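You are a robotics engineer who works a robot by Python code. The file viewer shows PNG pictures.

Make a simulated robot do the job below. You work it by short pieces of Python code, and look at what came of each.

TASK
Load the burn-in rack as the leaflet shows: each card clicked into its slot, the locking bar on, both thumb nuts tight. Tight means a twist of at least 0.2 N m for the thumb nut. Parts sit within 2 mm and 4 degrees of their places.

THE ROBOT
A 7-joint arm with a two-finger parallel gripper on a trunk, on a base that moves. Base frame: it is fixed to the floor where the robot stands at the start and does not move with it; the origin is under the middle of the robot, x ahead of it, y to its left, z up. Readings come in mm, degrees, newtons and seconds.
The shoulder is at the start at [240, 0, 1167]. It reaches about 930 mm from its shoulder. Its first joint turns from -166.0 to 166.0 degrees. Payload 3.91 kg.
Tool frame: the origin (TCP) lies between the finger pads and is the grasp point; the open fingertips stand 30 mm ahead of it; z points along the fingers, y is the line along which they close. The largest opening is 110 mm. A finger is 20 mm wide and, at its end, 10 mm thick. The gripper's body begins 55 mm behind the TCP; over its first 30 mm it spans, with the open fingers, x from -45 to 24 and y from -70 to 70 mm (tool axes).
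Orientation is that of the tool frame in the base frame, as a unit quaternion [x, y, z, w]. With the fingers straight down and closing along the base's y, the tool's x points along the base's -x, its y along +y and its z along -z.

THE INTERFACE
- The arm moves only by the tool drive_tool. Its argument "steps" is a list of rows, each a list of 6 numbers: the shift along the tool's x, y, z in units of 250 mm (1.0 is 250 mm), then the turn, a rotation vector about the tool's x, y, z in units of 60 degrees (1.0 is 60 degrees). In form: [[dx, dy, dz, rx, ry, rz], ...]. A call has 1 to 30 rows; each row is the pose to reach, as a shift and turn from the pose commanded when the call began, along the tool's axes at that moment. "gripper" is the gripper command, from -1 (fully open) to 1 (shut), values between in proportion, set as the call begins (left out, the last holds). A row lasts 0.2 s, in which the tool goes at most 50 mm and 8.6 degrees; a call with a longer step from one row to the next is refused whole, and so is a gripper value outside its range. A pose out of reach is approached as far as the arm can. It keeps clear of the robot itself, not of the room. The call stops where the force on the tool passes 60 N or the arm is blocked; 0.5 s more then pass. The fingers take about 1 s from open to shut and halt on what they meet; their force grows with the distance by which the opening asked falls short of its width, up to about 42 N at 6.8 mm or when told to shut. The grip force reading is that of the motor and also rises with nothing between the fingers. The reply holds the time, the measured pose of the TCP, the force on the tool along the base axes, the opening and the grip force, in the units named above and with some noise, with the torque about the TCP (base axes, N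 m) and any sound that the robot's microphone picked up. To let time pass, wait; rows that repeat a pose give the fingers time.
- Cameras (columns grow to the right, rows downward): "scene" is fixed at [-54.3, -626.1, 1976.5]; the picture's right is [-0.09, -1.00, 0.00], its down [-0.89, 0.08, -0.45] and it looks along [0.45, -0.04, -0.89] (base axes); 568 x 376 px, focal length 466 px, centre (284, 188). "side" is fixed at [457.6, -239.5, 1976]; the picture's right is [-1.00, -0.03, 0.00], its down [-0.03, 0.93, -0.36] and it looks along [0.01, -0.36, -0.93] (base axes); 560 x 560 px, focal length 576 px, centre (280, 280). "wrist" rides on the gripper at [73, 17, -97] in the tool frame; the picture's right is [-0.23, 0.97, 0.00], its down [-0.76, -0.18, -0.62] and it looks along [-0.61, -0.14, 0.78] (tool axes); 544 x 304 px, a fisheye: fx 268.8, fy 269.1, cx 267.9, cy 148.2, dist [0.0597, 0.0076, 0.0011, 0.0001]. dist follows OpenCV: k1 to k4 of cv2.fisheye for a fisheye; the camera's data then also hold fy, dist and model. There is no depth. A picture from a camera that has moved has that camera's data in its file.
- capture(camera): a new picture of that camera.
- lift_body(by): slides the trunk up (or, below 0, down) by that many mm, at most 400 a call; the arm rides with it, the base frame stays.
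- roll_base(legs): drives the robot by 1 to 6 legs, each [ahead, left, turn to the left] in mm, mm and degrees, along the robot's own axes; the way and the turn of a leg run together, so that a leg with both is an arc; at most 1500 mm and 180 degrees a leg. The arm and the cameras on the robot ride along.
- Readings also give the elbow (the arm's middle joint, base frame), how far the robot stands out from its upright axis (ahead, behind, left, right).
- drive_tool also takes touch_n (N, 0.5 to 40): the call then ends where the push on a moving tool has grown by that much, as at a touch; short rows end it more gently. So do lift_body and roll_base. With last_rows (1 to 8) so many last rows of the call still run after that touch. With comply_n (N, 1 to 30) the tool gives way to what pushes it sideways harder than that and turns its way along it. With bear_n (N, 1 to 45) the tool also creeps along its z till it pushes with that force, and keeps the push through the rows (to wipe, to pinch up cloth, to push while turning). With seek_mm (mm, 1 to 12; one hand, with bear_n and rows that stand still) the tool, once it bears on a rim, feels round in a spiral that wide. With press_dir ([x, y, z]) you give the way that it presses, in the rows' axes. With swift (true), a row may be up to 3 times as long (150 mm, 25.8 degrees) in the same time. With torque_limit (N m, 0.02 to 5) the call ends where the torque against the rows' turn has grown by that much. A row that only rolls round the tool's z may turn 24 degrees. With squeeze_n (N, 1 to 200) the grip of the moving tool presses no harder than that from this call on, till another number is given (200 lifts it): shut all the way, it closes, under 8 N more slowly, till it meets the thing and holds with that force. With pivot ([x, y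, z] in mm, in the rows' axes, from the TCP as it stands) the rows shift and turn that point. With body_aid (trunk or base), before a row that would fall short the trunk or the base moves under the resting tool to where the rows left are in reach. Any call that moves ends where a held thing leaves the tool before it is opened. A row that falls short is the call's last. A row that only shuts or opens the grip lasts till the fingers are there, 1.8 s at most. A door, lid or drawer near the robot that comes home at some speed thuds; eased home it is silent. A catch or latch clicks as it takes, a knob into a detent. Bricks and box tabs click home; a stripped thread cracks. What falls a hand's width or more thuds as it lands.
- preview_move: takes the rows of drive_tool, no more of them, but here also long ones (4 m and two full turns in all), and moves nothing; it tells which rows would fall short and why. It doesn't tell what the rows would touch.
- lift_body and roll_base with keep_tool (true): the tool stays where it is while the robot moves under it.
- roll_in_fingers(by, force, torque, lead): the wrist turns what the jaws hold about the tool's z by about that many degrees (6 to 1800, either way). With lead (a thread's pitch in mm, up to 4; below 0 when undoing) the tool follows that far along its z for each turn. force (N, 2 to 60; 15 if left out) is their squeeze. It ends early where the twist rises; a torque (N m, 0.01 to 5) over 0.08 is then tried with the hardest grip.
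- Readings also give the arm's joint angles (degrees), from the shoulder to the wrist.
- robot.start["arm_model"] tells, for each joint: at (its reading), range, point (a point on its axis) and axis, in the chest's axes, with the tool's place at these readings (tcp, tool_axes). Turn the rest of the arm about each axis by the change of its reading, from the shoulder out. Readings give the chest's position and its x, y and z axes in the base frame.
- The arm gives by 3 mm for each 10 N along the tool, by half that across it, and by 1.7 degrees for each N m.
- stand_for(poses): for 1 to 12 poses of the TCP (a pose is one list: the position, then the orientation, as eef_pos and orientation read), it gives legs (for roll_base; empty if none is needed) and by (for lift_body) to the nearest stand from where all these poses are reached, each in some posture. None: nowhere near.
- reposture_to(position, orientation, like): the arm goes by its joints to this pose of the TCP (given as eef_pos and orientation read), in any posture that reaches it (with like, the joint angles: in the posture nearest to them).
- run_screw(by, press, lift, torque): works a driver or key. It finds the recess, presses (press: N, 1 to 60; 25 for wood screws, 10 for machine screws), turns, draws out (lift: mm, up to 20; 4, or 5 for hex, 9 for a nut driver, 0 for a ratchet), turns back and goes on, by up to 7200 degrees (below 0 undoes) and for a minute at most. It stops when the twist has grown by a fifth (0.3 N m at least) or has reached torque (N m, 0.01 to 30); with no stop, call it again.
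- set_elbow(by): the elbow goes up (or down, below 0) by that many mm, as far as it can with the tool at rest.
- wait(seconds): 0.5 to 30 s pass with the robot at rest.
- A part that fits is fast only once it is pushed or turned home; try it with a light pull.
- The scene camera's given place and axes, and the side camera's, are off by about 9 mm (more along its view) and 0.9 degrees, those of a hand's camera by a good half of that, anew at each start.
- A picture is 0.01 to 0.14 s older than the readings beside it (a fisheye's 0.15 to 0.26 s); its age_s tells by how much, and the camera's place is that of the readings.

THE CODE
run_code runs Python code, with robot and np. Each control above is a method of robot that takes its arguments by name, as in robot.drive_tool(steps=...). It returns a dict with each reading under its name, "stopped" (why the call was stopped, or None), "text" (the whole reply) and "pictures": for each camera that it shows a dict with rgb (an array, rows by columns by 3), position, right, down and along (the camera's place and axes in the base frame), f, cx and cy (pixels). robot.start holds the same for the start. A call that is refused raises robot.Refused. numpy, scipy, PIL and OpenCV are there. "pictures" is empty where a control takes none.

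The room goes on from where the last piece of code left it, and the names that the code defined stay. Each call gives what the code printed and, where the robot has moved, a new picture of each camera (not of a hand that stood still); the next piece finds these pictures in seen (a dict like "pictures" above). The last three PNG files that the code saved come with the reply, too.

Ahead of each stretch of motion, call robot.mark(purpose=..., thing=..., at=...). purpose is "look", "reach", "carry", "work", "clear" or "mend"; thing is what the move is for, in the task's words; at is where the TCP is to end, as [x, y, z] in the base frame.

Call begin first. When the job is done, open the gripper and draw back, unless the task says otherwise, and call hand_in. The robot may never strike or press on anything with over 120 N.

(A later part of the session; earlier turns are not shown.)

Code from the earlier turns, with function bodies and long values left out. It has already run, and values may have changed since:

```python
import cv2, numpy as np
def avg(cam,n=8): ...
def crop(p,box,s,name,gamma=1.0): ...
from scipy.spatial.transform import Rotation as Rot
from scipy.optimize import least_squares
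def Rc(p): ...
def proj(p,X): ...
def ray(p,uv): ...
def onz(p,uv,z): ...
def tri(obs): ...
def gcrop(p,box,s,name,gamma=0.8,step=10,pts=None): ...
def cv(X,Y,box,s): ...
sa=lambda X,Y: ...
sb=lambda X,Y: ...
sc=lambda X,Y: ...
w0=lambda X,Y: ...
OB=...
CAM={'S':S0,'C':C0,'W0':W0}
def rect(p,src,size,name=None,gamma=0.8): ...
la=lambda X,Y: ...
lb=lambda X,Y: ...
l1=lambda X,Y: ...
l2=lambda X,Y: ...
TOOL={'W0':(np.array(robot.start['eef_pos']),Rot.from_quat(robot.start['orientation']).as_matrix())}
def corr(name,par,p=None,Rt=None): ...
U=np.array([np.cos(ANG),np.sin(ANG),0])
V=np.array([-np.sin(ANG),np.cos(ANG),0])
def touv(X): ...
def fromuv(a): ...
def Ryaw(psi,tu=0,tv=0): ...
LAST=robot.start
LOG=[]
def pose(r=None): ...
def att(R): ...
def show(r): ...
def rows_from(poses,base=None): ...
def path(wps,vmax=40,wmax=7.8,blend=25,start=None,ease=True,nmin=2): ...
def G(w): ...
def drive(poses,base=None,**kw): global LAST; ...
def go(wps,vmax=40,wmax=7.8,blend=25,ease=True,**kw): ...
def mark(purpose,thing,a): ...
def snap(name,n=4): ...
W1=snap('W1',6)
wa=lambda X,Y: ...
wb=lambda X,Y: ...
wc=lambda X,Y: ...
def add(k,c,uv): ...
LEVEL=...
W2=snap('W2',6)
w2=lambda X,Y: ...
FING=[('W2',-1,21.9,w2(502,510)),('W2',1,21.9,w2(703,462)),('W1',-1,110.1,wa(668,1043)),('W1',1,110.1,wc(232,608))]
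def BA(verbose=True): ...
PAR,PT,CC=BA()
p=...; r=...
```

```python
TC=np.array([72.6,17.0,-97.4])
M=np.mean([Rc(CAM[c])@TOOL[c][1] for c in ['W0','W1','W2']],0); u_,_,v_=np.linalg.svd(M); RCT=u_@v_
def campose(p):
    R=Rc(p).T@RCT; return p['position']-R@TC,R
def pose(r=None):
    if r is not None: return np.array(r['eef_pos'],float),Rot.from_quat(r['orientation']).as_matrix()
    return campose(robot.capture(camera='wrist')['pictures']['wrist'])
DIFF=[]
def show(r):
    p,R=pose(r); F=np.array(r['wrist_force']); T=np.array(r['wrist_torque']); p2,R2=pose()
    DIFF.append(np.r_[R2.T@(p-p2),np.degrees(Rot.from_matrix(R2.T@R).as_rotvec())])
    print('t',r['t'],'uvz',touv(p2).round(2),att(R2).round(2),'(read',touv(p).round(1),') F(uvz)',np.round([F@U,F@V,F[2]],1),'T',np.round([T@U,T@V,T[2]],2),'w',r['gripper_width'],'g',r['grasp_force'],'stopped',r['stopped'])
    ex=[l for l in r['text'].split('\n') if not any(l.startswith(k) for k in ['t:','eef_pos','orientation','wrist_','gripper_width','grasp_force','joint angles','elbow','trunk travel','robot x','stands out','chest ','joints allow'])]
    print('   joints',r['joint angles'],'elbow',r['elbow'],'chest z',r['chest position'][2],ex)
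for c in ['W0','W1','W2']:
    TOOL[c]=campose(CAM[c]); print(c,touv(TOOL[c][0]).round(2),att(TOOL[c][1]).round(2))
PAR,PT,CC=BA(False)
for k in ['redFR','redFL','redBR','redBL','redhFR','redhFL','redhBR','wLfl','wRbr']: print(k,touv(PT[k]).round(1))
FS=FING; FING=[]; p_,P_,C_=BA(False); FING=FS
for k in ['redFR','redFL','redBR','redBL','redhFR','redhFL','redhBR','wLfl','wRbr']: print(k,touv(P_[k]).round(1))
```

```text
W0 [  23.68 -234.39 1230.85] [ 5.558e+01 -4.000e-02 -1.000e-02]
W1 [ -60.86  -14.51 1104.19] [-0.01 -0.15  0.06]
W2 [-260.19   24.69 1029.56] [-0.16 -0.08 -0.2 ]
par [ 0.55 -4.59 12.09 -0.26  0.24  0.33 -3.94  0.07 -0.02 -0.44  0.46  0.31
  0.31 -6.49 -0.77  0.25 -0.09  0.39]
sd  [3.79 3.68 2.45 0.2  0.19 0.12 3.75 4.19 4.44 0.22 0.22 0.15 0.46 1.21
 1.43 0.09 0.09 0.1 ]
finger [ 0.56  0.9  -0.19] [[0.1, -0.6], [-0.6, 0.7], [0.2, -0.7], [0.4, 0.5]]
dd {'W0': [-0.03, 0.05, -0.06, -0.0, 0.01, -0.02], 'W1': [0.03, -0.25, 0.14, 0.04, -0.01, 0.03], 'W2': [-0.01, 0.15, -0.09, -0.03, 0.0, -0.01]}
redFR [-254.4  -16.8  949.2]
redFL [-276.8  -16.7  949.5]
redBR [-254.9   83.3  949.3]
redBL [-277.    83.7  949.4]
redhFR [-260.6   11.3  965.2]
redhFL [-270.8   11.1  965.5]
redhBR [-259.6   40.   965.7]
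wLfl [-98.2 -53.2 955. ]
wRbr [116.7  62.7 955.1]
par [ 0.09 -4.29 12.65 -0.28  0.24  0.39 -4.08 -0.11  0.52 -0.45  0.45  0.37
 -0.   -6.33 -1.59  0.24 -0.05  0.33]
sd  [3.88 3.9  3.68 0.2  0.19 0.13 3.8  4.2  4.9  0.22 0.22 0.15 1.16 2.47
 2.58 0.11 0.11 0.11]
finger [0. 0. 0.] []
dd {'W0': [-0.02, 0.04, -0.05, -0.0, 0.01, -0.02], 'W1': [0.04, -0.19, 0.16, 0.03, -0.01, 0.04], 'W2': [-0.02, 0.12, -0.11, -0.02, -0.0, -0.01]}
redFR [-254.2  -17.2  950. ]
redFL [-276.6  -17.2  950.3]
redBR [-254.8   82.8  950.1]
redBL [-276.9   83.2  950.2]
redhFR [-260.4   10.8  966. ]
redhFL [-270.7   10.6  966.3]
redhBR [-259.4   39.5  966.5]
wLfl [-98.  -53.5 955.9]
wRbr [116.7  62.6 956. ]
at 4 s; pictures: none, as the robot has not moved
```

```python
mark('reach','red card',[-265.7,25.5,979])
ps=path([[-265.7,25.5,1006,0],[-265.7,25.5,990,0]],vmax=14,blend=8,ease=False)+[(fromuv([-265.7,25.5,z]),Ryaw(0)) for z in np.arange(987,974,-1.5)]
r=drive(ps,gripper=G(17),touch_n=3)
W3=snap('W3',4)
gcrop(W3,(160,20,400,240),5,'a.png')
```

```text
t 7.9 uvz [-264.14   26.89  982.49] [0.41 0.12 0.24] (read [-263.9   25.7  981.5] ) F(uvz) [ 0.1 -0.2 -0.6] T [ 0.01  0.02 -0.01] w 16.8 g 0.1 stopped stopped in row 10: the force on the tool changed by as much as was asked; the commanded pose now lies on the row's line, as far along as the tool got
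   joints [13.3, 91.8, 89.4, 67.1, 88.8, 91.2, 154.9] elbow [580.6, -115.4, 1176.4] chest z 1165.1 ["stopped in row 10: the force on the tool changed by as much as was asked; the commanded pose now lies on the row's line, as far along as the tool got"]
at 8 s; pictures: scene, wrist, side, a.png
```

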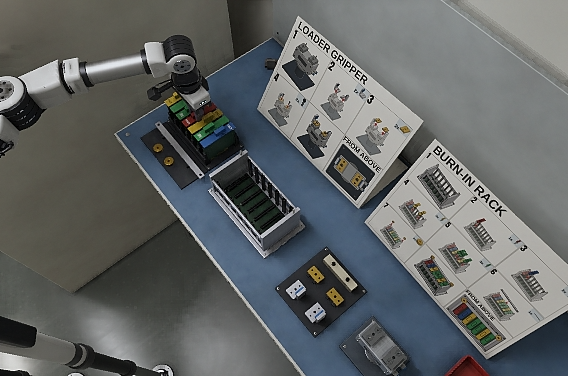

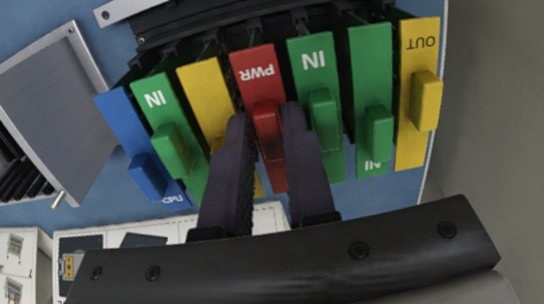

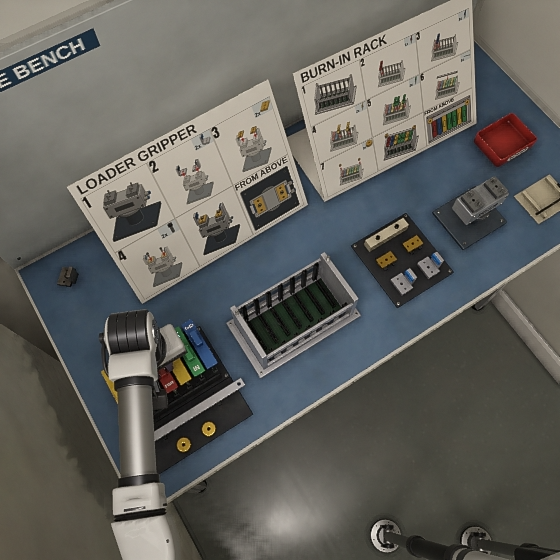

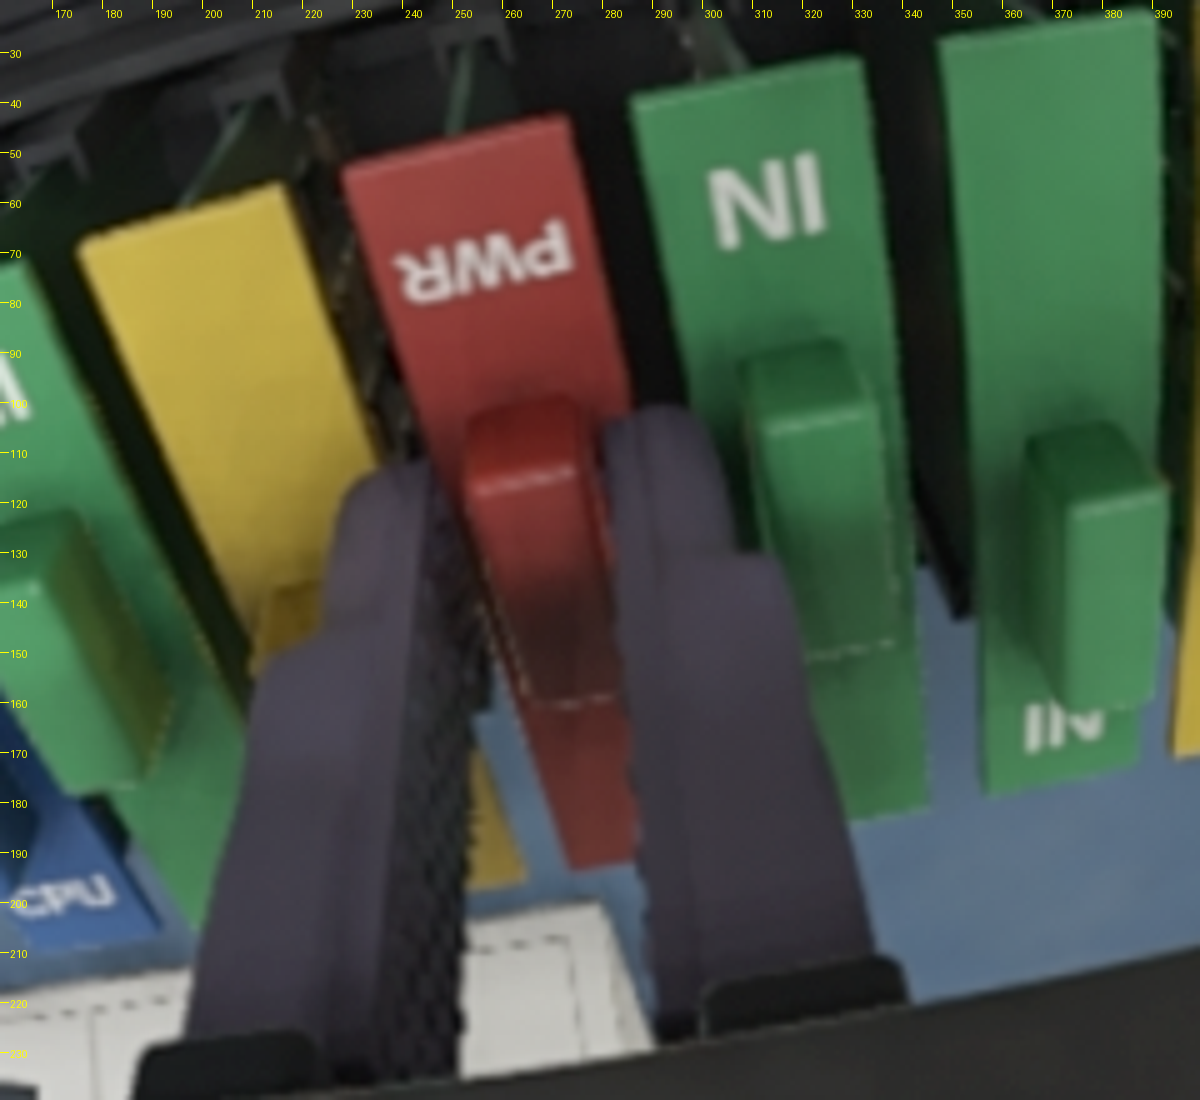

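```python
w3=lambda X,Y:cv(X,Y,(160,20),5)
TOOL['W3']=campose(W3)
for k,xy in {'redFR':(341,168),'redFL':(569,113),'redBR':(571,872),'redhFR':(470,487),'redhFL':(581,464),'redhBR':(531,709)}.items(): add(k,'W3',w3(*xy))
for k,a,b in [('y5FR',(76,244),(339,186)),('y5FL',(284,181),(484,144)),('g3FR',(628,96),(708,88)),('g3FL',(863,56),(863,58)),('g2FR',(938,37),(912,49)),('g2BR',(985,797),(978,612)),('g3BL',(931,808),(937,620)),('y1BR',(1173,758),(1116,585)),('y5BL',(527,881),(641,680))]:
    add(k,'W3',w3(*a)); add(k,'W2',w2(*b)); LEVEL[5].append(k)
for k,a in [('y5FR',(680,153)),('y5FL',(820,142)),('g3FR',(990,124)),('g3FL',(1112,116)),('g2FR',(1137,113)),('g2BR',(1055,684)),('g3BL',(1021,690)),('y1BR',(1166,664)),('y5BL',(765,740))]: add(k,'W1',wc(*a))
add('barR','W3',[104.8,15.0])
del OB['barR']['W3']
PAR,PT,CC=BA()
print(np.array(DIFF).round(2))
```

```text
par [-1.200e-01 -5.300e+00  1.187e+01 -2.300e-01  1.200e-01  1.500e-01
 -5.250e+00  9.000e-02 -1.000e+00 -3.400e-01  3.700e-01  1.300e-01
 -1.000e-02 -6.650e+00 -6.600e-01  1.800e-01 -4.000e-02  6.400e-01]
sd  [3.75 3.69 2.38 0.2  0.19 0.15 3.78 4.16 4.44 0.22 0.22 0.17 0.46 1.21
 1.42 0.09 0.1  0.12]
finger [ 0.61  0.85 -0.29] [[0.4, -0.6], [-0.5, 0.6], [0.3, -0.3], [0.6, 0.1]]
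dd {'W0': [-0.04, 0.12, -0.03, -0.03, -0.0, -0.03], 'W1': [0.09, -0.16, 0.03, 0.05, -0.01, 0.05], 'W2': [0.0, 1.19, -0.79, -0.06, 0.02, -0.02], 'W3': [-0.13, -0.85, 0.76, 0.04, -0.02, 0.0]}
nut1 uvz [-302.1  -94.8  867.1] sd [1.2 1.1 2.2] {}
nut2 uvz [-247.7  -95.1  867.1] sd [1.1 1.  2.2] {}
barL uvz [-361.1  -53.1  873.3] sd [1.1 1.2 1.9] {}
barR uvz [-155.   -54.   873.4] sd [0.7 0.8 1.9] {}
scrFR uvz [125.  -55.  858.4] sd [0.7 0.8 2. ] {}
scrFL uvz [-105.7  -54.7  858.3] sd [0.9 0.9 2. ] {}
wLfl uvz [-98.7 -52.7 954.8] sd [0.7 0.7 1.8] {}
wRfr uvz [117.3 -52.7 954.9] sd [0.7 0.7 1.8] {'W0': (-0.6, 0.2)}
wRbr uvz [116.6  62.3 954.9] sd [0.8 0.9 1.8] {}
wLbl uvz [-99.3  62.9 954.8] sd [0.7 0.9 1.8] {}
matFR uvz [-161.5 -114.8  852.1] sd [1.  0.9 2.3] {}
matFL uvz [-370.2 -114.3  852.2] sd [1.3 1.2 2.3] {}
blueFR uvz [-172.2  -15.7  950.5] sd [0.6 0.8 1.7] {'C': (0.5, -0.8)}
yelFL uvz [-360.1  -16.3  951. ] sd [0.9 1.1 1.7] {}
yelBL uvz [-360.4   84.2  950.9] sd [0.8 1.2 1.7] {'C': (-0.6, 0.1)}
wRfl uvz [107.5 -52.6 954.8] sd [0.7 0.7 1.8] {}
wLfr uvz [-89.6 -52.4 954.9] sd [0.7 0.7 1.8] {}
wLbr uvz [-88.9  63.  954.9] sd [0.6 0.9 1.8] {}
mscrFR uvz [-167.   -22.5  857.6] sd [0.6 0.9 1.9] {}
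mscrBR uvz [-166.3   89.9  857.6] sd [0.8 1.  1.9] {}
redFR uvz [-254.6  -16.2  950.6] sd [0.6 0.9 1.7] {'W1': (0.8, 0.1)}
redFL uvz [-276.9  -16.1  950.9] sd [0.7 1.  1.7] {}
redBR uvz [-254.7   84.   950.8] sd [0.6 1.1 1.7] {}
redBL uvz [-276.7   84.3  950.9] sd [0.8 1.1 1.7] {}
g6hFR uvz [-204.4   11.3  966.5] sd [0.6 0.9 1.7] {'S': (0.4, -0.8)}
g6hFL uvz [-215.4   11.6  966.4] sd [0.6 0.9 1.7] {}
g6hBR uvz [-203.8   40.3  966.8] sd [0.6 1.  1.7] {'W1': (-0.6, -0.9), 'W2': (0.7, 0.2)}
y1hFR uvz [-343.8   11.6  966.3] sd [0.8 1.1 1.7] {'W1': (0.9, 0.0)}
y1hBR uvz [-343.8   40.4  966.4] sd [0.8 1.2 1.7] {'W1': (0.0, -0.9), 'S': (0.6, -0.1)}
studR uvz [111.1  45.4 973.3] sd [0.7 1.  2. ] {'C': (0.0, 1.0)}
studL uvz [-94.1  44.7 973.2] sd [0.7 0.9 2. ] {'C': (-0.7, -0.1)}
redhFR uvz [-260.5   12.1  966.4] sd [0.6 1.  1.7] {'W1': (0.7, 0.3)}
redhFL uvz [-271.    12.   966.6] sd [0.7 1.  1.7] {'W2': (0.6, -0.2), 'W1': (-0.0, 1.0)}
redhBR uvz [-259.5   40.6  966.7] sd [0.6 1.  1.7] {'W1': (-0.9, -0.4)}
scrBL uvz [-105.7   64.2  858.3] sd [0.7 1.1 2. ] {}
y5FR uvz [-226.9  -16.2  950.8] sd [0.6 0.9 1.7] {'W2': (-1.2, 0.1), 'W1': (0.2, 0.6)}
y5FL uvz [-249.5  -16.4  951. ] sd [0.7 0.9 1.7] {'W3': (0.9, 0.0), 'W2': (-0.9, -0.1)}
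g3FR uvz [-282.5  -16.4  950.6] sd [0.7 1.  1.7] {'W1': (0.9, 0.1)}
g3FL uvz [-304.8  -16.   950.9] sd [0.7 1.  1.7] {}
g2FR uvz [-312.   -16.3  950.6] sd [0.7 1.  1.7] {'W2': (0.2, -0.6), 'W1': (1.0, 0.1)}
g2BR uvz [-312.1   84.1  950.9] sd [0.7 1.1 1.7] {}
g3BL uvz [-304.5   84.1  950.9] sd [0.7 1.1 1.7] {}
y1BR uvz [-338.7   84.1  950.9] sd [0.8 1.2 1.7] {'W2': (0.6, 0.1)}
y5BL uvz [-248.9   84.2  951.1] sd [0.6 1.1 1.7] {'W3': (0.6, -0.2), 'W1': (-1.0, -0.0)}
[[ 1.24 -0.29  0.99  0.19  0.02 -0.01]]
at 8 s; pictures: none, as the robot has not moved
```

```python
CMD=(fromuv([-264.2,27.4,981.5]),Ryaw(0.25,0.05,0.08))
def cmd(): return np.r_[touv(CMD[0]),att(CMD[1])]
def drive(poses,**kw):
    global LAST,CMD
    r=robot.drive_tool(steps=rows_from(poses,CMD),**kw); LAST=r; LOG.append(r)
    if r['stopped'] or 'bear_n' in kw or 'comply_n' in kw:
        pm=(pose(r)[0]+pose()[0])/2; Q=[CMD]+list(poses); best=None
        for (a,Ra),(b,Rb) in zip(Q[:-1],Q[1:]):
            t=np.clip((pm-a)@(b-a)/max((b-a)@(b-a),1e-9),0,1); q=a+t*(b-a); e=np.linalg.norm(q-pm)
            if best is None or e<best[0]: best=(e,q,Rb if t>0.5 else Ra)
        CMD=(best[1],best[2])
    else: CMD=poses[-1]
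    show(r); print('   cmd',cmd().round(2)); return r
def P_(a): a=np.r_[a,np.zeros(6-len(a))]; return (fromuv(a[:3]),Ryaw(*a[3:]))
def go(wps,vmax=40,wmax=7.8,blend=25,ease=True,**kw):
    return drive(path(wps,vmax,wmax,blend,start=CMD,ease=ease),**kw)
r=drive([P_([-265.6,26.5,981.9])]*5,gripper=1)
mark('carry','red card',[-265.6,26.5,1105])
r=drive([P_([-265.6,26.5,z]) for z in [985,992,1004,1022,1045,1070,1090,1101,1105]])
W4=snap('W4',6)
gcrop(W4,(160,0,400,220),5,'a.png',gamma=0.6)
```

```text
t 9.0 uvz [-265.94   25.44  980.29] [0.   0.16 0.4 ] (read [-264.9   25.4  981.2] ) F(uvz) [-1.   0.1  0.6] T [0.01 0.08 0.02] w 11.0 g 42.0 stopped None
   joints [13.1, 91.8, 89.5, 67.3, 88.9, 91.2, 155.3] elbow [581.2, -116.8, 1178.4] chest z 1165.2 ['mean force: [0.82, 0.6, 0.59]']
   cmd [-265.6   26.5  981.9   -0.     0.     0. ]
t 11.3 uvz [-265.71   26.91 1107.01] [-0.08  0.15  0.29] (read [-264.7   27.8 1106.2] ) F(uvz) [-0.1 -0.  -0.2] T [ 0.    0.   -0.03] w 10.9 g 42.4 stopped None
   joints [15.5, 101.4, 84.1, 61.2, 82.9, 100.6, 157.8] elbow [567.7, -127.9, 1242.7] chest z 1165.2 []
   cmd [-265.6   26.5 1105.    -0.     0.     0. ]
at 11 s; pictures: scene, wrist, side, a.png
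```

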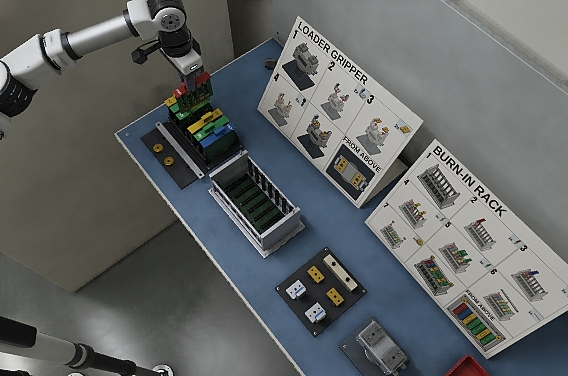

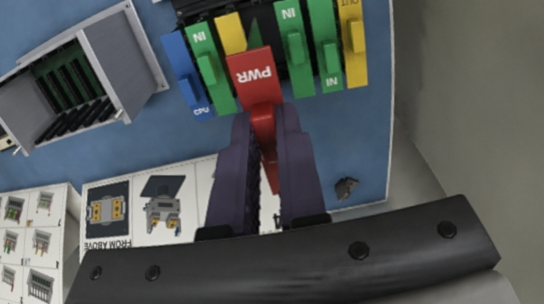

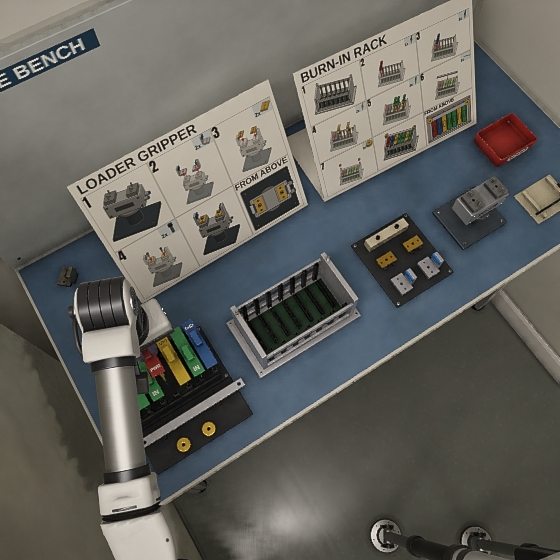

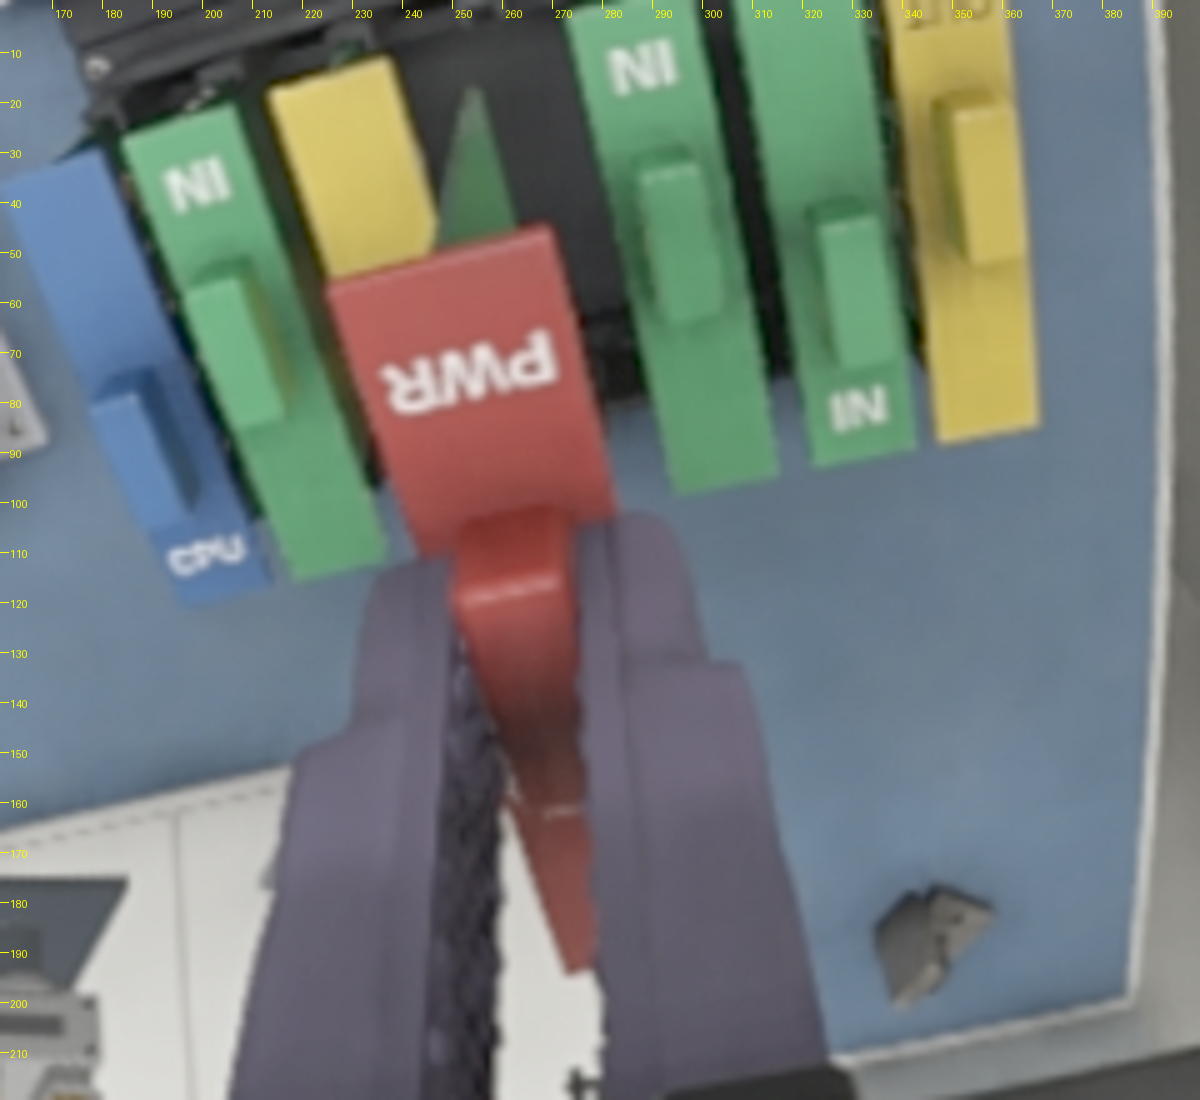

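```python
w4=lambda X,Y:cv(X,Y,(160,0),5)
def toolcam(par=None):
    p=dict(W1); p['position']=TC.copy(); p['right'],p['down'],p['along']=RCT
    return corr('W',PAR if par is None else par,p)
def onplane(p,uv,ax,val):
    d=ray(p,uv); return p['position']+d*(val-p['position'][ax])/d[ax]
tc=toolcam(); print('cam in tool',tc['position'])
for nm,xy in [('FR',(328,284)),('FL',(551,223)),('BR',(568,976))]:
    print(nm,[onplane(tc,w4(*xy),2,z).round(1) for z in (30,30.5,31)])
for nm,xy in [('hFR',(453,602)),('hFL',(566,580))]: print(nm,onplane(tc,w4(*xy),2,14.6).round(1))
print('corner',[onplane(tc,w4(472,86),2,z).round(1) for z in (100,105,110,115,120)])
print('edge',[onplane(tc,w4(434,250),1,y).round(1) for y in (-0.8,0,0.8)])
print('bottom',[onplane(tc,w4(516,228),1,y).round(1) for y in (-0.8,0,0.8)])
for k,(a,b,c) in {7:((770,150),None,(118,472)),6:((675,206),(a_:=None),(183,515)),3:((387,376),(413,1057),(372,632)),2:((288,435),(634,1008),(430,670)),1:((192,493),(853,955),(490,707))}.items():
    o=[(CC['S'],sa(*a)),(CC['W0'],w0(*c))]+([(CC['W1'],wb(*b))] if b else [])
    X,e=tri(o); print(k,touv(X).round(1),e)
for z in (930,935,940,945):
    print(z,[touv(onz(CC['W1'],uv,z)).round(1)[:2].tolist() for uv in [wb(668,160),wb(410,215),wb(152,283),wa(843,322),wa(643,388)]])
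gcrop(avg('scene',6),(165,50,225,130),12,'a.png',gamma=0.6)
```

```text
cam in tool [ 78.06404143  18.26704139 -93.7753559 ]
FR [array([ 41.8, -10.8,  30. ]), array([ 41.7, -10.9,  30.5]), array([ 41.5, -11. ,  31. ])]
FL [array([42.3, 11.2, 30. ]), array([42.2, 11.2, 30.5]), array([42. , 11.2, 31. ])]
BR [array([-57.7, -10.4,  30. ]), array([-58.2, -10.5,  30.5]), array([-58.8, -10.6,  31. ])]
hFR [13.3 -5.6 14.6]
hFL [13.1  5.4 14.6]
corner [array([ 44.4,   1.3, 100. ]), array([ 43.5,   0.9, 105. ]), array([ 42.7,   0.4, 110. ]), array([ 41.8,  -0. , 115. ]), array([ 40.9,  -0.5, 120. ])]
edge [array([41. , -0.8, 35.1]), array([42.5,  0. , 29.7]), array([44.1,  0.8, 24.3])]
bottom [array([ 12.7,  -0.8, 134.7]), array([ 15.4,   0. , 125.1]), array([ 18.1,   0.8, 115.5])]
7 [ 93.9  56.3 935.9] [array([-0.1,  0.1]), array([-0.2, -0. ])]
6 [ 65.1  55.7 937.4] [array([-0.1,  0.3]), array([-0.3,  0. ])]
3 [-19.   55.2 938.8] [array([-0.2,  0.4]), array([-0.8,  0.3]), array([ 0.2, -0.7])]
2 [-47.1  55.4 939. ] [array([-0.2,  0.3]), array([-0.4,  0.2]), array([-0.1, -0.4])]
1 [-74.8  53.9 941.2] [array([-0.2,  0.6]), array([-0.5,  0.1]), array([-0. ,  0.1])]
930 [[-74.5, -41.6], [-46.1, -42.6], [-16.6, -42.9], [12.5, -42.2], [41.6, -42.3]]
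935 [[-74.6, -42.5], [-46.7, -43.5], [-17.7, -43.9], [10.8, -43.2], [39.4, -43.2]]
940 [[-74.6, -43.5], [-47.3, -44.4], [-18.9, -44.8], [9.1, -44.1], [37.1, -44.2]]
945 [[-74.7, -44.4], [-47.9, -45.4], [-20.1, -45.7], [7.4, -45.1], [34.8, -45.1]]
at 11 s; pictures: a.png
```

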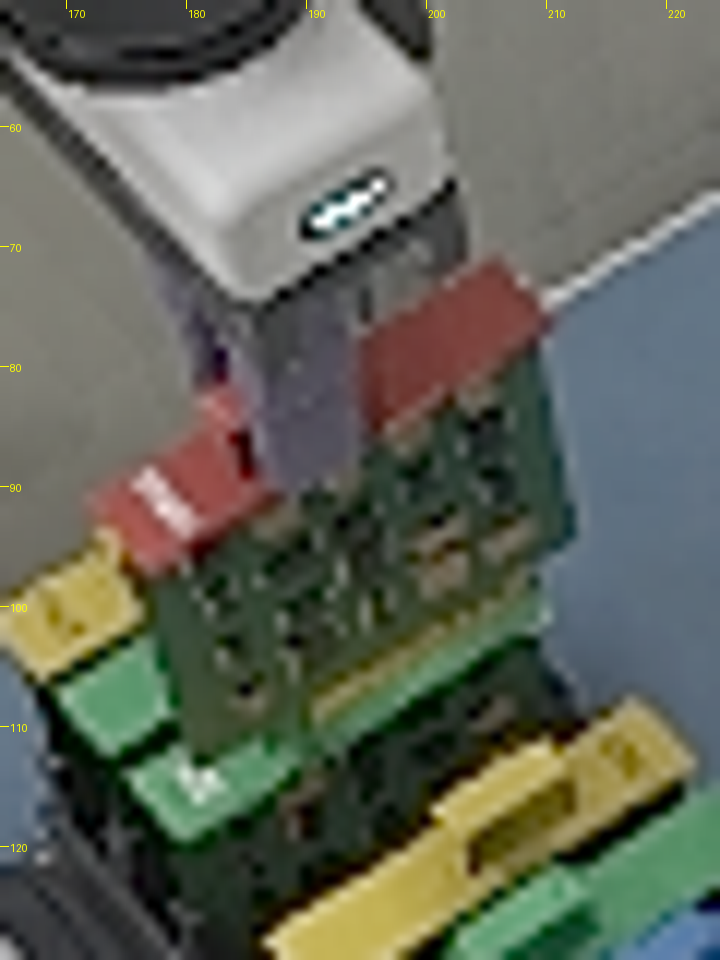

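```python
SLOT=lambda k:9.15+28*(k-4)
mark('carry','red card',[SLOT(1),-2.8,1060])
r=go([[-200,15,1110,0],[SLOT(1),-2.8,1108,0],[SLOT(1),-2.8,1060,0]],blend=[40,14],vmax=36)
W5=snap('W5',8); TOOL['W5']=campose(W5)
p=corr('W5',PAR)
gcrop(W5,(120,0,340,200),6,'a.png',gamma=0.6,pts=proj(p,[PT[k] for k in PT]))
gcrop(W5,(200,0,300,70),12,'b.png',gamma=0.5)
gcrop(W5,(0,20,200,240),6,'c.png',gamma=0.6,pts=proj(p,[PT[k] for k in PT]))
```

```text
t 13.5 uvz [ -73.28   -3.   1059.15] [-0.03 -0.06 -0.09] (read [ -73.    -2.5 1058.6] ) F(uvz) [ 0.2  0.2 -1.3] T [ 0.01  0.01 -0.02] w 10.9 g 42.1 stopped None
   joints [26.8, 98.7, 86.4, 74.0, 82.5, 95.9, 134.3] elbow [539.3, -193.6, 1225.3] chest z 1165.2 []
   cmd [ -74.85   -2.8  1060.     -0.      0.      0.  ]
at 14 s; pictures: scene, wrist, side, a.png, b.png, c.png
```

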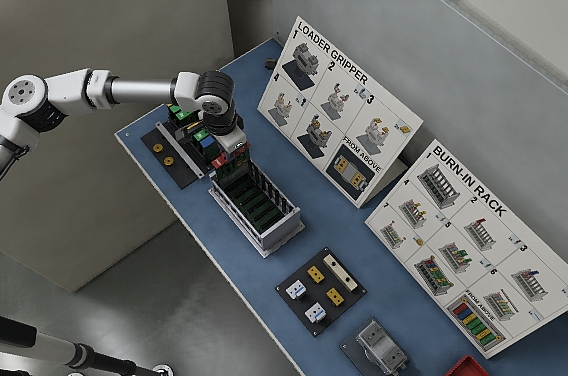

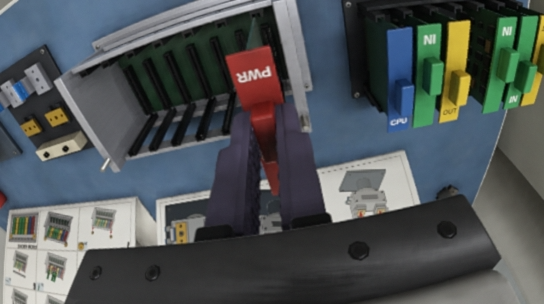

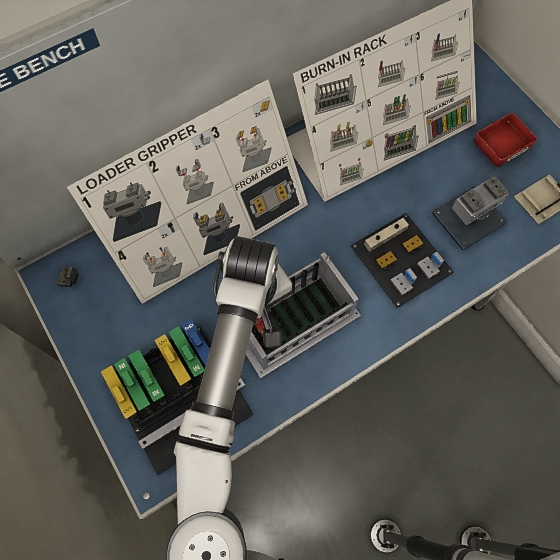

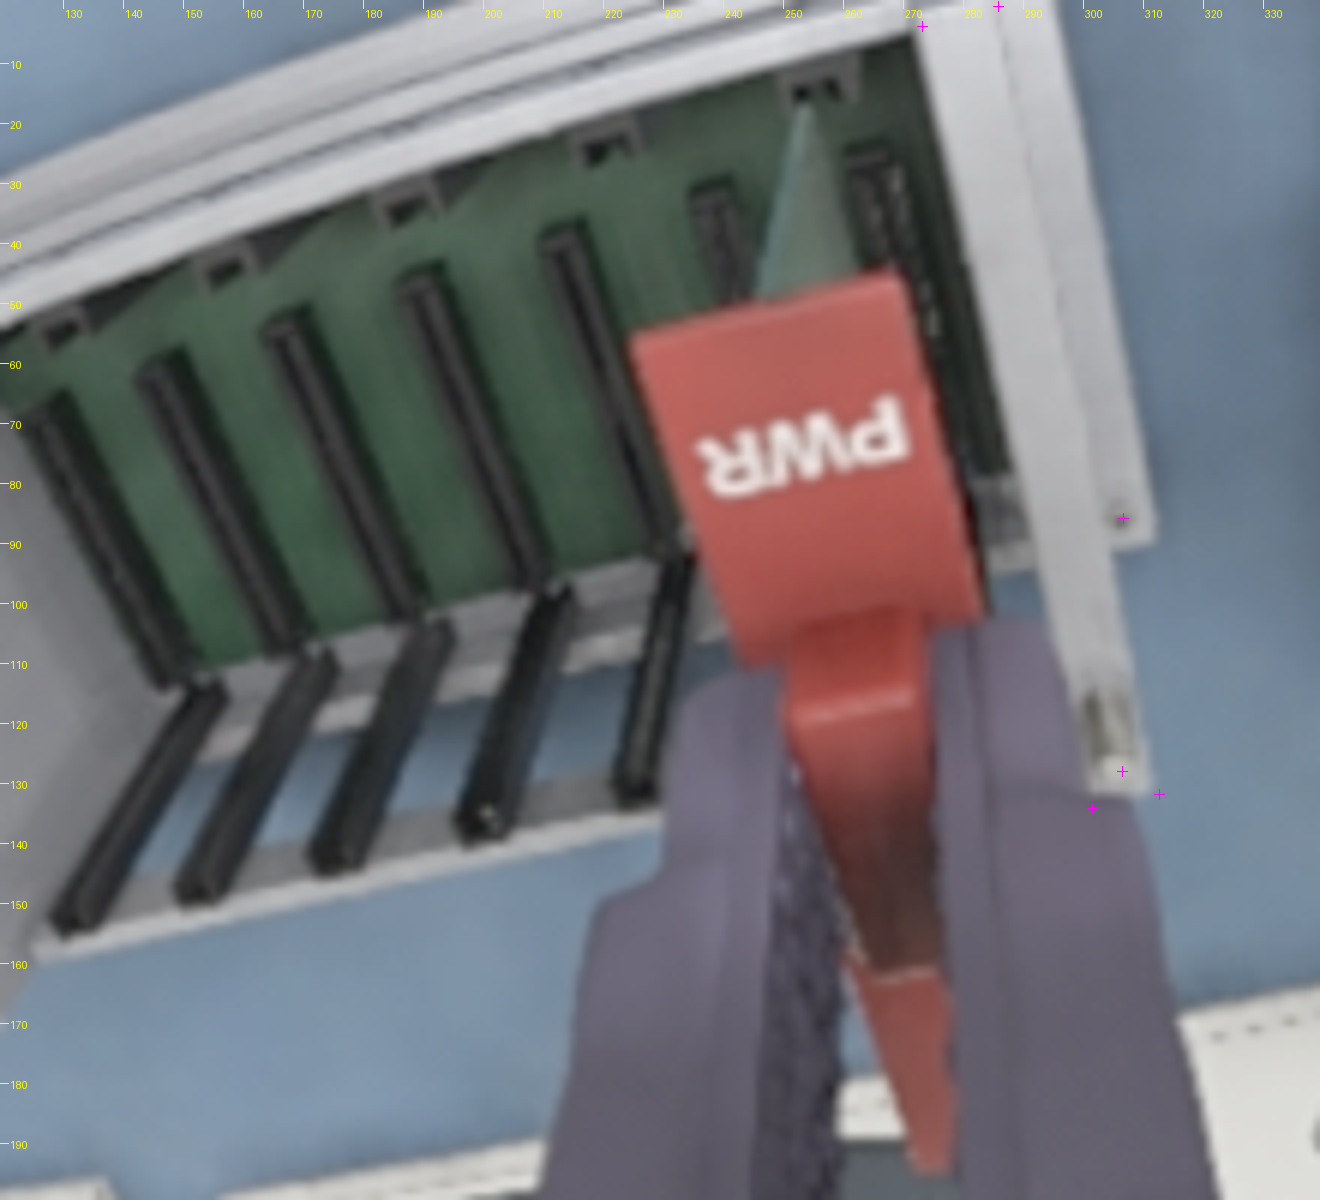

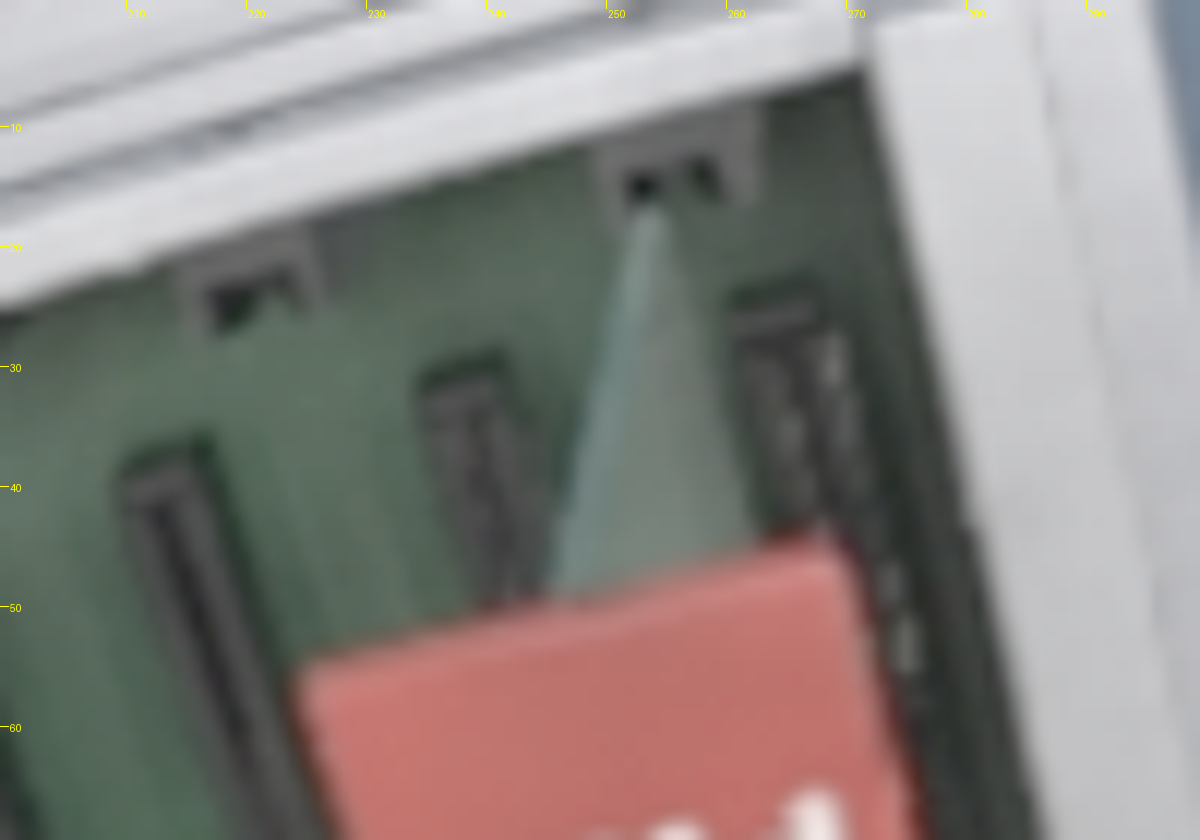

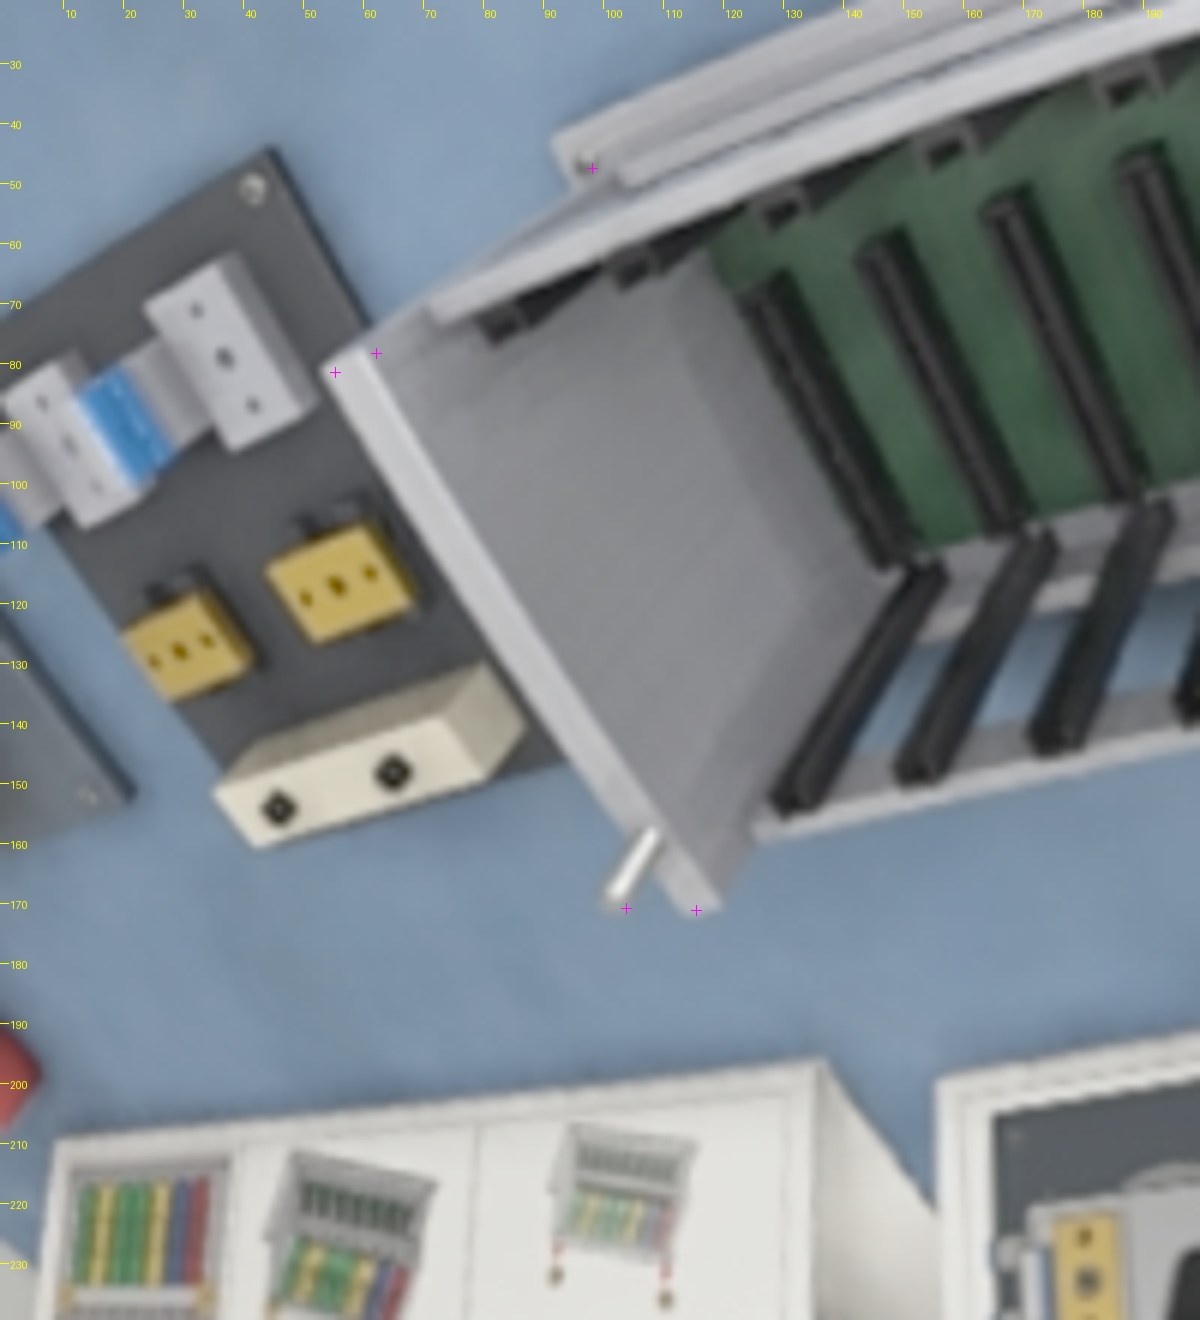

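```python
w5a=lambda X,Y:cv(X,Y,(120,0),6); w5b=lambda X,Y:cv(X,Y,(200,0),12); w5c=lambda X,Y:cv(X,Y,(0,20),6)
add('wLfr','W5',w5b(872,32)); add('wRfr','W5',w5c(317,368)); add('wRfl','W5',w5c(360,346)); add('scrFR','W5',w5c(582,163)); add('wRbr','W5',w5c(685,917)); add('studR','W5',w5c(612,902)); add('scrBL','W5',w5a(1120,518)); add('studL','W5',w5a(1117,768))
add('wRbl','W5',w5c(723,907)); add('wRbl','S',sa(805,76)); add('wRbl','W0',w0(58,492)); LEVEL[3].append('wRbl')
# front guide: middle of the inner back face at the top
for k,a,b in [(1,w5b(672,152),wb(667,143)),(2,w5b(250,280),wb(408,204)),(3,w5a(405,198),wb(150,280)),(4,w5a(225,260),wa(840,316)),(5,w5a(59,321),wa(640,383))]:
    add('gf%d'%k,'W5',a); add('gf%d'%k,'W1',b)
LEVEL.append(['gf%d'%k for k in range(1,6)])
import inspect
src=inspect.getsource(BA) if False else None
DDS=np.array([.6,.6,.6,.1,.1,.1])
def BA(verbose=True,only=None):
    names=[k for k in OB if len(OB[k])>=2]
    X0=np.array([PT[k] if k in PT else tri([(corr(c,PAR),uv) for c,uv in OB[k].items()])[0] for k in names])
    used=[c for c in CAM if any(c in OB[k] for k in names)]
    wn=[c for c in used if c[0]=='W']; N=len(names)
    idx={c:[i for i,k in enumerate(names) if c in OB[k]] for c in used}
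    uvs={c:np.array([OB[names[i]][c] for i in idx[c]]) for c in used}
    def unpack(x):
        par=x[:18]; X=x[18:18+3*N].reshape(-1,3); dd=x[18+3*N:-3].reshape(-1,6)
        cams={c:corr(c,par) for c in used}
        for i,c in enumerate(wn): cams[c]=corr(c,np.r_[np.zeros(12),dd[i]],cams[c])
        return par,X,dd,cams,x[-3:]
    def fres(par,fp):
        t=toolcam(par)
        return [proj(t,np.array([10+fp[0],sg*(w/2+fp[1]),29+fp[2]]))[0]-uv for c,sg,w,uv in FING]
    def f(x):
        par,X,dd,cams,fp=unpack(x); r=[]
        for c in used: r.append(((proj(cams[c],X[idx[c]])-uvs[c])/0.4).ravel())
        r.append(par/np.array([6,6,8,.55,.55,.55]*2+[3,3,3,.35,.35,.35]))
        r.append((dd/DDS).ravel())
        r.append(np.ravel(fres(par,fp))/0.8); r.append(fp/np.array([1.5,.5,1.5]))
        t=toolcam(par)
        a=onplane(t,w4(328,284),2,30.3); b=onplane(t,w4(551,223),2,30.3); c=onplane(t,w4(568,976),2,30.3)
        r.append(np.array([(a[1]+b[1])/2/0.2,(a[1]-c[1])/0.5,(a[0]-c[0]-100)/0.6]))
        for g in LEVEL:
            z=np.array([X[names.index(k),2] for k in g if k in names]); 
            if len(z)>1: r.append((z-z.mean())/0.25)
        return np.concatenate(r)
    s=least_squares(f,np.r_[PAR,X0.ravel(),np.zeros(6*len(wn)+3)],loss='soft_l1',f_scale=2)
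    par,X,dd,cams,fp=unpack(s.x)
    cov=np.linalg.inv(s.jac.T@s.jac); sd=np.sqrt(np.diag(cov))
    np.set_printoptions(suppress=True,linewidth=200)
    print('par',par.round(2)); print('sd ',sd[:18].round(2)); print('finger',fp.round(2),np.round(fres(par,fp),1).tolist()); print('dd',dict(zip(wn,dd.round(2).tolist())))
    if verbose:
        for i,k in enumerate(names):
            if only is None or any(k.startswith(o) for o in only): print(k,'uvz',touv(X[i]).round(1),{c:tuple((proj(cams[c],X[i])[0]-uv).round(1).tolist()) for c,uv in OB[k].items() if np.abs(proj(cams[c],X[i])[0]-uv).max()>0.55})
    return par,dict(zip(names,X)),cams
PAR,PT,CC=BA(only=['w','gf','stud','red','scr'])
def tool_of(cam):
    t=toolcam(); R=Rc(cam).T@Rc(t); return cam['position']-R@t['position'],R
for c in ['W1','W2','W3','W5']:
    p,R=tool_of(CC[c]); print(c,touv(p).round(2),att(R).round(2))
tc=toolcam()
for nm,xy in [('FR',(328,284)),('FL',(551,223)),('BR',(568,976))]: print(nm,onplane(tc,w4(*xy),2,30.3).round(2))
p,R=tool_of(CC['W5'])
for z in (110,113,116):
    q=onplane(tc,w5b(652,208),2,z); print(q.round(2),touv(p+R@q).round(2))
```

```text
par [-1.51 -6.55 12.45 -0.15  0.01  0.01 -4.35  0.38 -2.18 -0.24  0.36 -0.02 -0.1  -5.54 -0.52  0.27  0.01  0.78]
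sd  [3.8  3.8  2.32 0.21 0.19 0.15 3.81 4.15 4.41 0.22 0.22 0.17 0.46 1.01 0.86 0.12 0.12 0.14]
finger [-0.11  0.82 -0.83] [[0.6, -0.6], [-0.5, 0.5], [0.3, -0.1], [0.6, -0.2]]
dd {'W0': [-0.18, 0.49, -0.13, -0.07, -0.0, -0.06], 'W1': [0.06, -0.51, -0.32, 0.14, -0.11, 0.11], 'W2': [-0.18, 1.26, -1.83, -0.09, -0.0, -0.05], 'W3': [-0.27, -1.13, 0.73, 0.02, -0.0, 0.04], 'W5': [0.33, -0.11, 1.1, 0.02, 0.09, -0.0]}
scrFR uvz [124.  -56.  859.8] {}
scrFL uvz [-106.2  -54.9  859.8] {}
wLfl uvz [-98.8 -53.  956.4] {}
wRfr uvz [116.4 -53.7 956.5] {}
wRbr uvz [116.1  61.7 956.5] {}
wLbl uvz [-99.1  62.1 956.4] {}
wRfl uvz [106.4 -53.7 956.4] {}
wLfr uvz [-89.7 -52.7 956.5] {}
wLbr uvz [-88.8  62.1 956.5] {}
redFR uvz [-254.6  -15.8  951.4] {'W1': (0.8, 0.1)}
redFL uvz [-276.9  -15.7  951.7] {'W1': (-0.6, 0.1)}
redBR uvz [-254.5   84.3  951.5] {}
redBL uvz [-276.4   84.6  951.7] {}
studR uvz [110.9  44.1 973.6] {'C': (0.0, 1.3)}
studL uvz [-94.   44.7 973.5] {}
redhFR uvz [-260.4   12.4  967.3] {'W1': (0.7, 0.3)}
redhFL uvz [-270.9   12.4  967.4] {'W2': (0.6, -0.3), 'W1': (-0.1, 0.9)}
redhBR uvz [-259.3   40.9  967.5] {'W1': (-0.9, -0.4)}
scrBL uvz [-105.9   64.1  859.7] {}
wRbl uvz [106.8  61.7 956.5] {}
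gf1 uvz [-75.4 -45.8 939.8] {}
gf2 uvz [-47.3 -45.5 939.8] {}
gf3 uvz [-18.9 -45.6 939.8] {}
gf4 uvz [  9.  -45.6 939.8] {}
gf5 uvz [ 37.1 -45.7 939.8] {}
W1 [ -60.89  -15.35 1103.93] [-0.16 -0.29  0.08]
W2 [-260.     24.64 1031.9 ] [-0.13 -0.   -0.25]
W3 [-263.99   26.38  981.19] [0.37 0.11 0.27]
W5 [ -73.66   -2.33 1058.2 ] [ 0.03 -0.06 -0.02]
FR [ 40.86 -10.97  30.3 ]
FL [41.29 11.14 30.3 ]
BR [-59.17 -10.71  30.3 ]
[ 41.81   0.48 110.  ] [-74.08 -44.26 948.24]
[ 41.29   0.22 113.  ] [-73.82 -43.75 945.24]
[ 40.77  -0.04 116.  ] [-73.56 -43.23 942.24]
at 14 s; pictures: none, as the robot has not moved
```

```python
def zs(u,v,zl,*a): return [P_([u,v,z,*a]) for z in zl]
u,v=-76.3,-4.8
mark('carry','red card',[u,v,987])
r=drive(zs(u,v,[1059,1057.5,1055,1052,1049,1045,1040,1035,1030,1025,1020,1015,1010,1005,1001,998,995.5,993,991,989,987,985]),touch_n=6)
W6=snap('W6',4)
gcrop(W6,(120,0,340,220),5,'a.png',gamma=0.6)
```

```text
t 18.3 uvz [-75.79  -5.54 992.39] [-0.19 -0.01 -0.03] (read [-75.7  -3.7 991.8] ) F(uvz) [1.1 0.1 0.2] T [ 0.07 -0.02  0.  ] w 10.9 g 42.0 stopped stopped in row 22: the force on the tool changed by as much as was asked; the commanded pose now lies on the row's line, as far along as the tool got
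   joints [25.7, 93.8, 90.2, 76.7, 86.2, 90.6, 133.3] elbow [547.3, -187.1, 1189.6] chest z 1165.1 ["stopped in row 22: the force on the tool changed by as much as was asked; the commanded pose now lies on the row's line, as far along as the tool got"]
   cmd [-76.3  -4.8 992.1  -0.    0.    0. ]
at 18 s; pictures: scene, wrist, side, a.png
```

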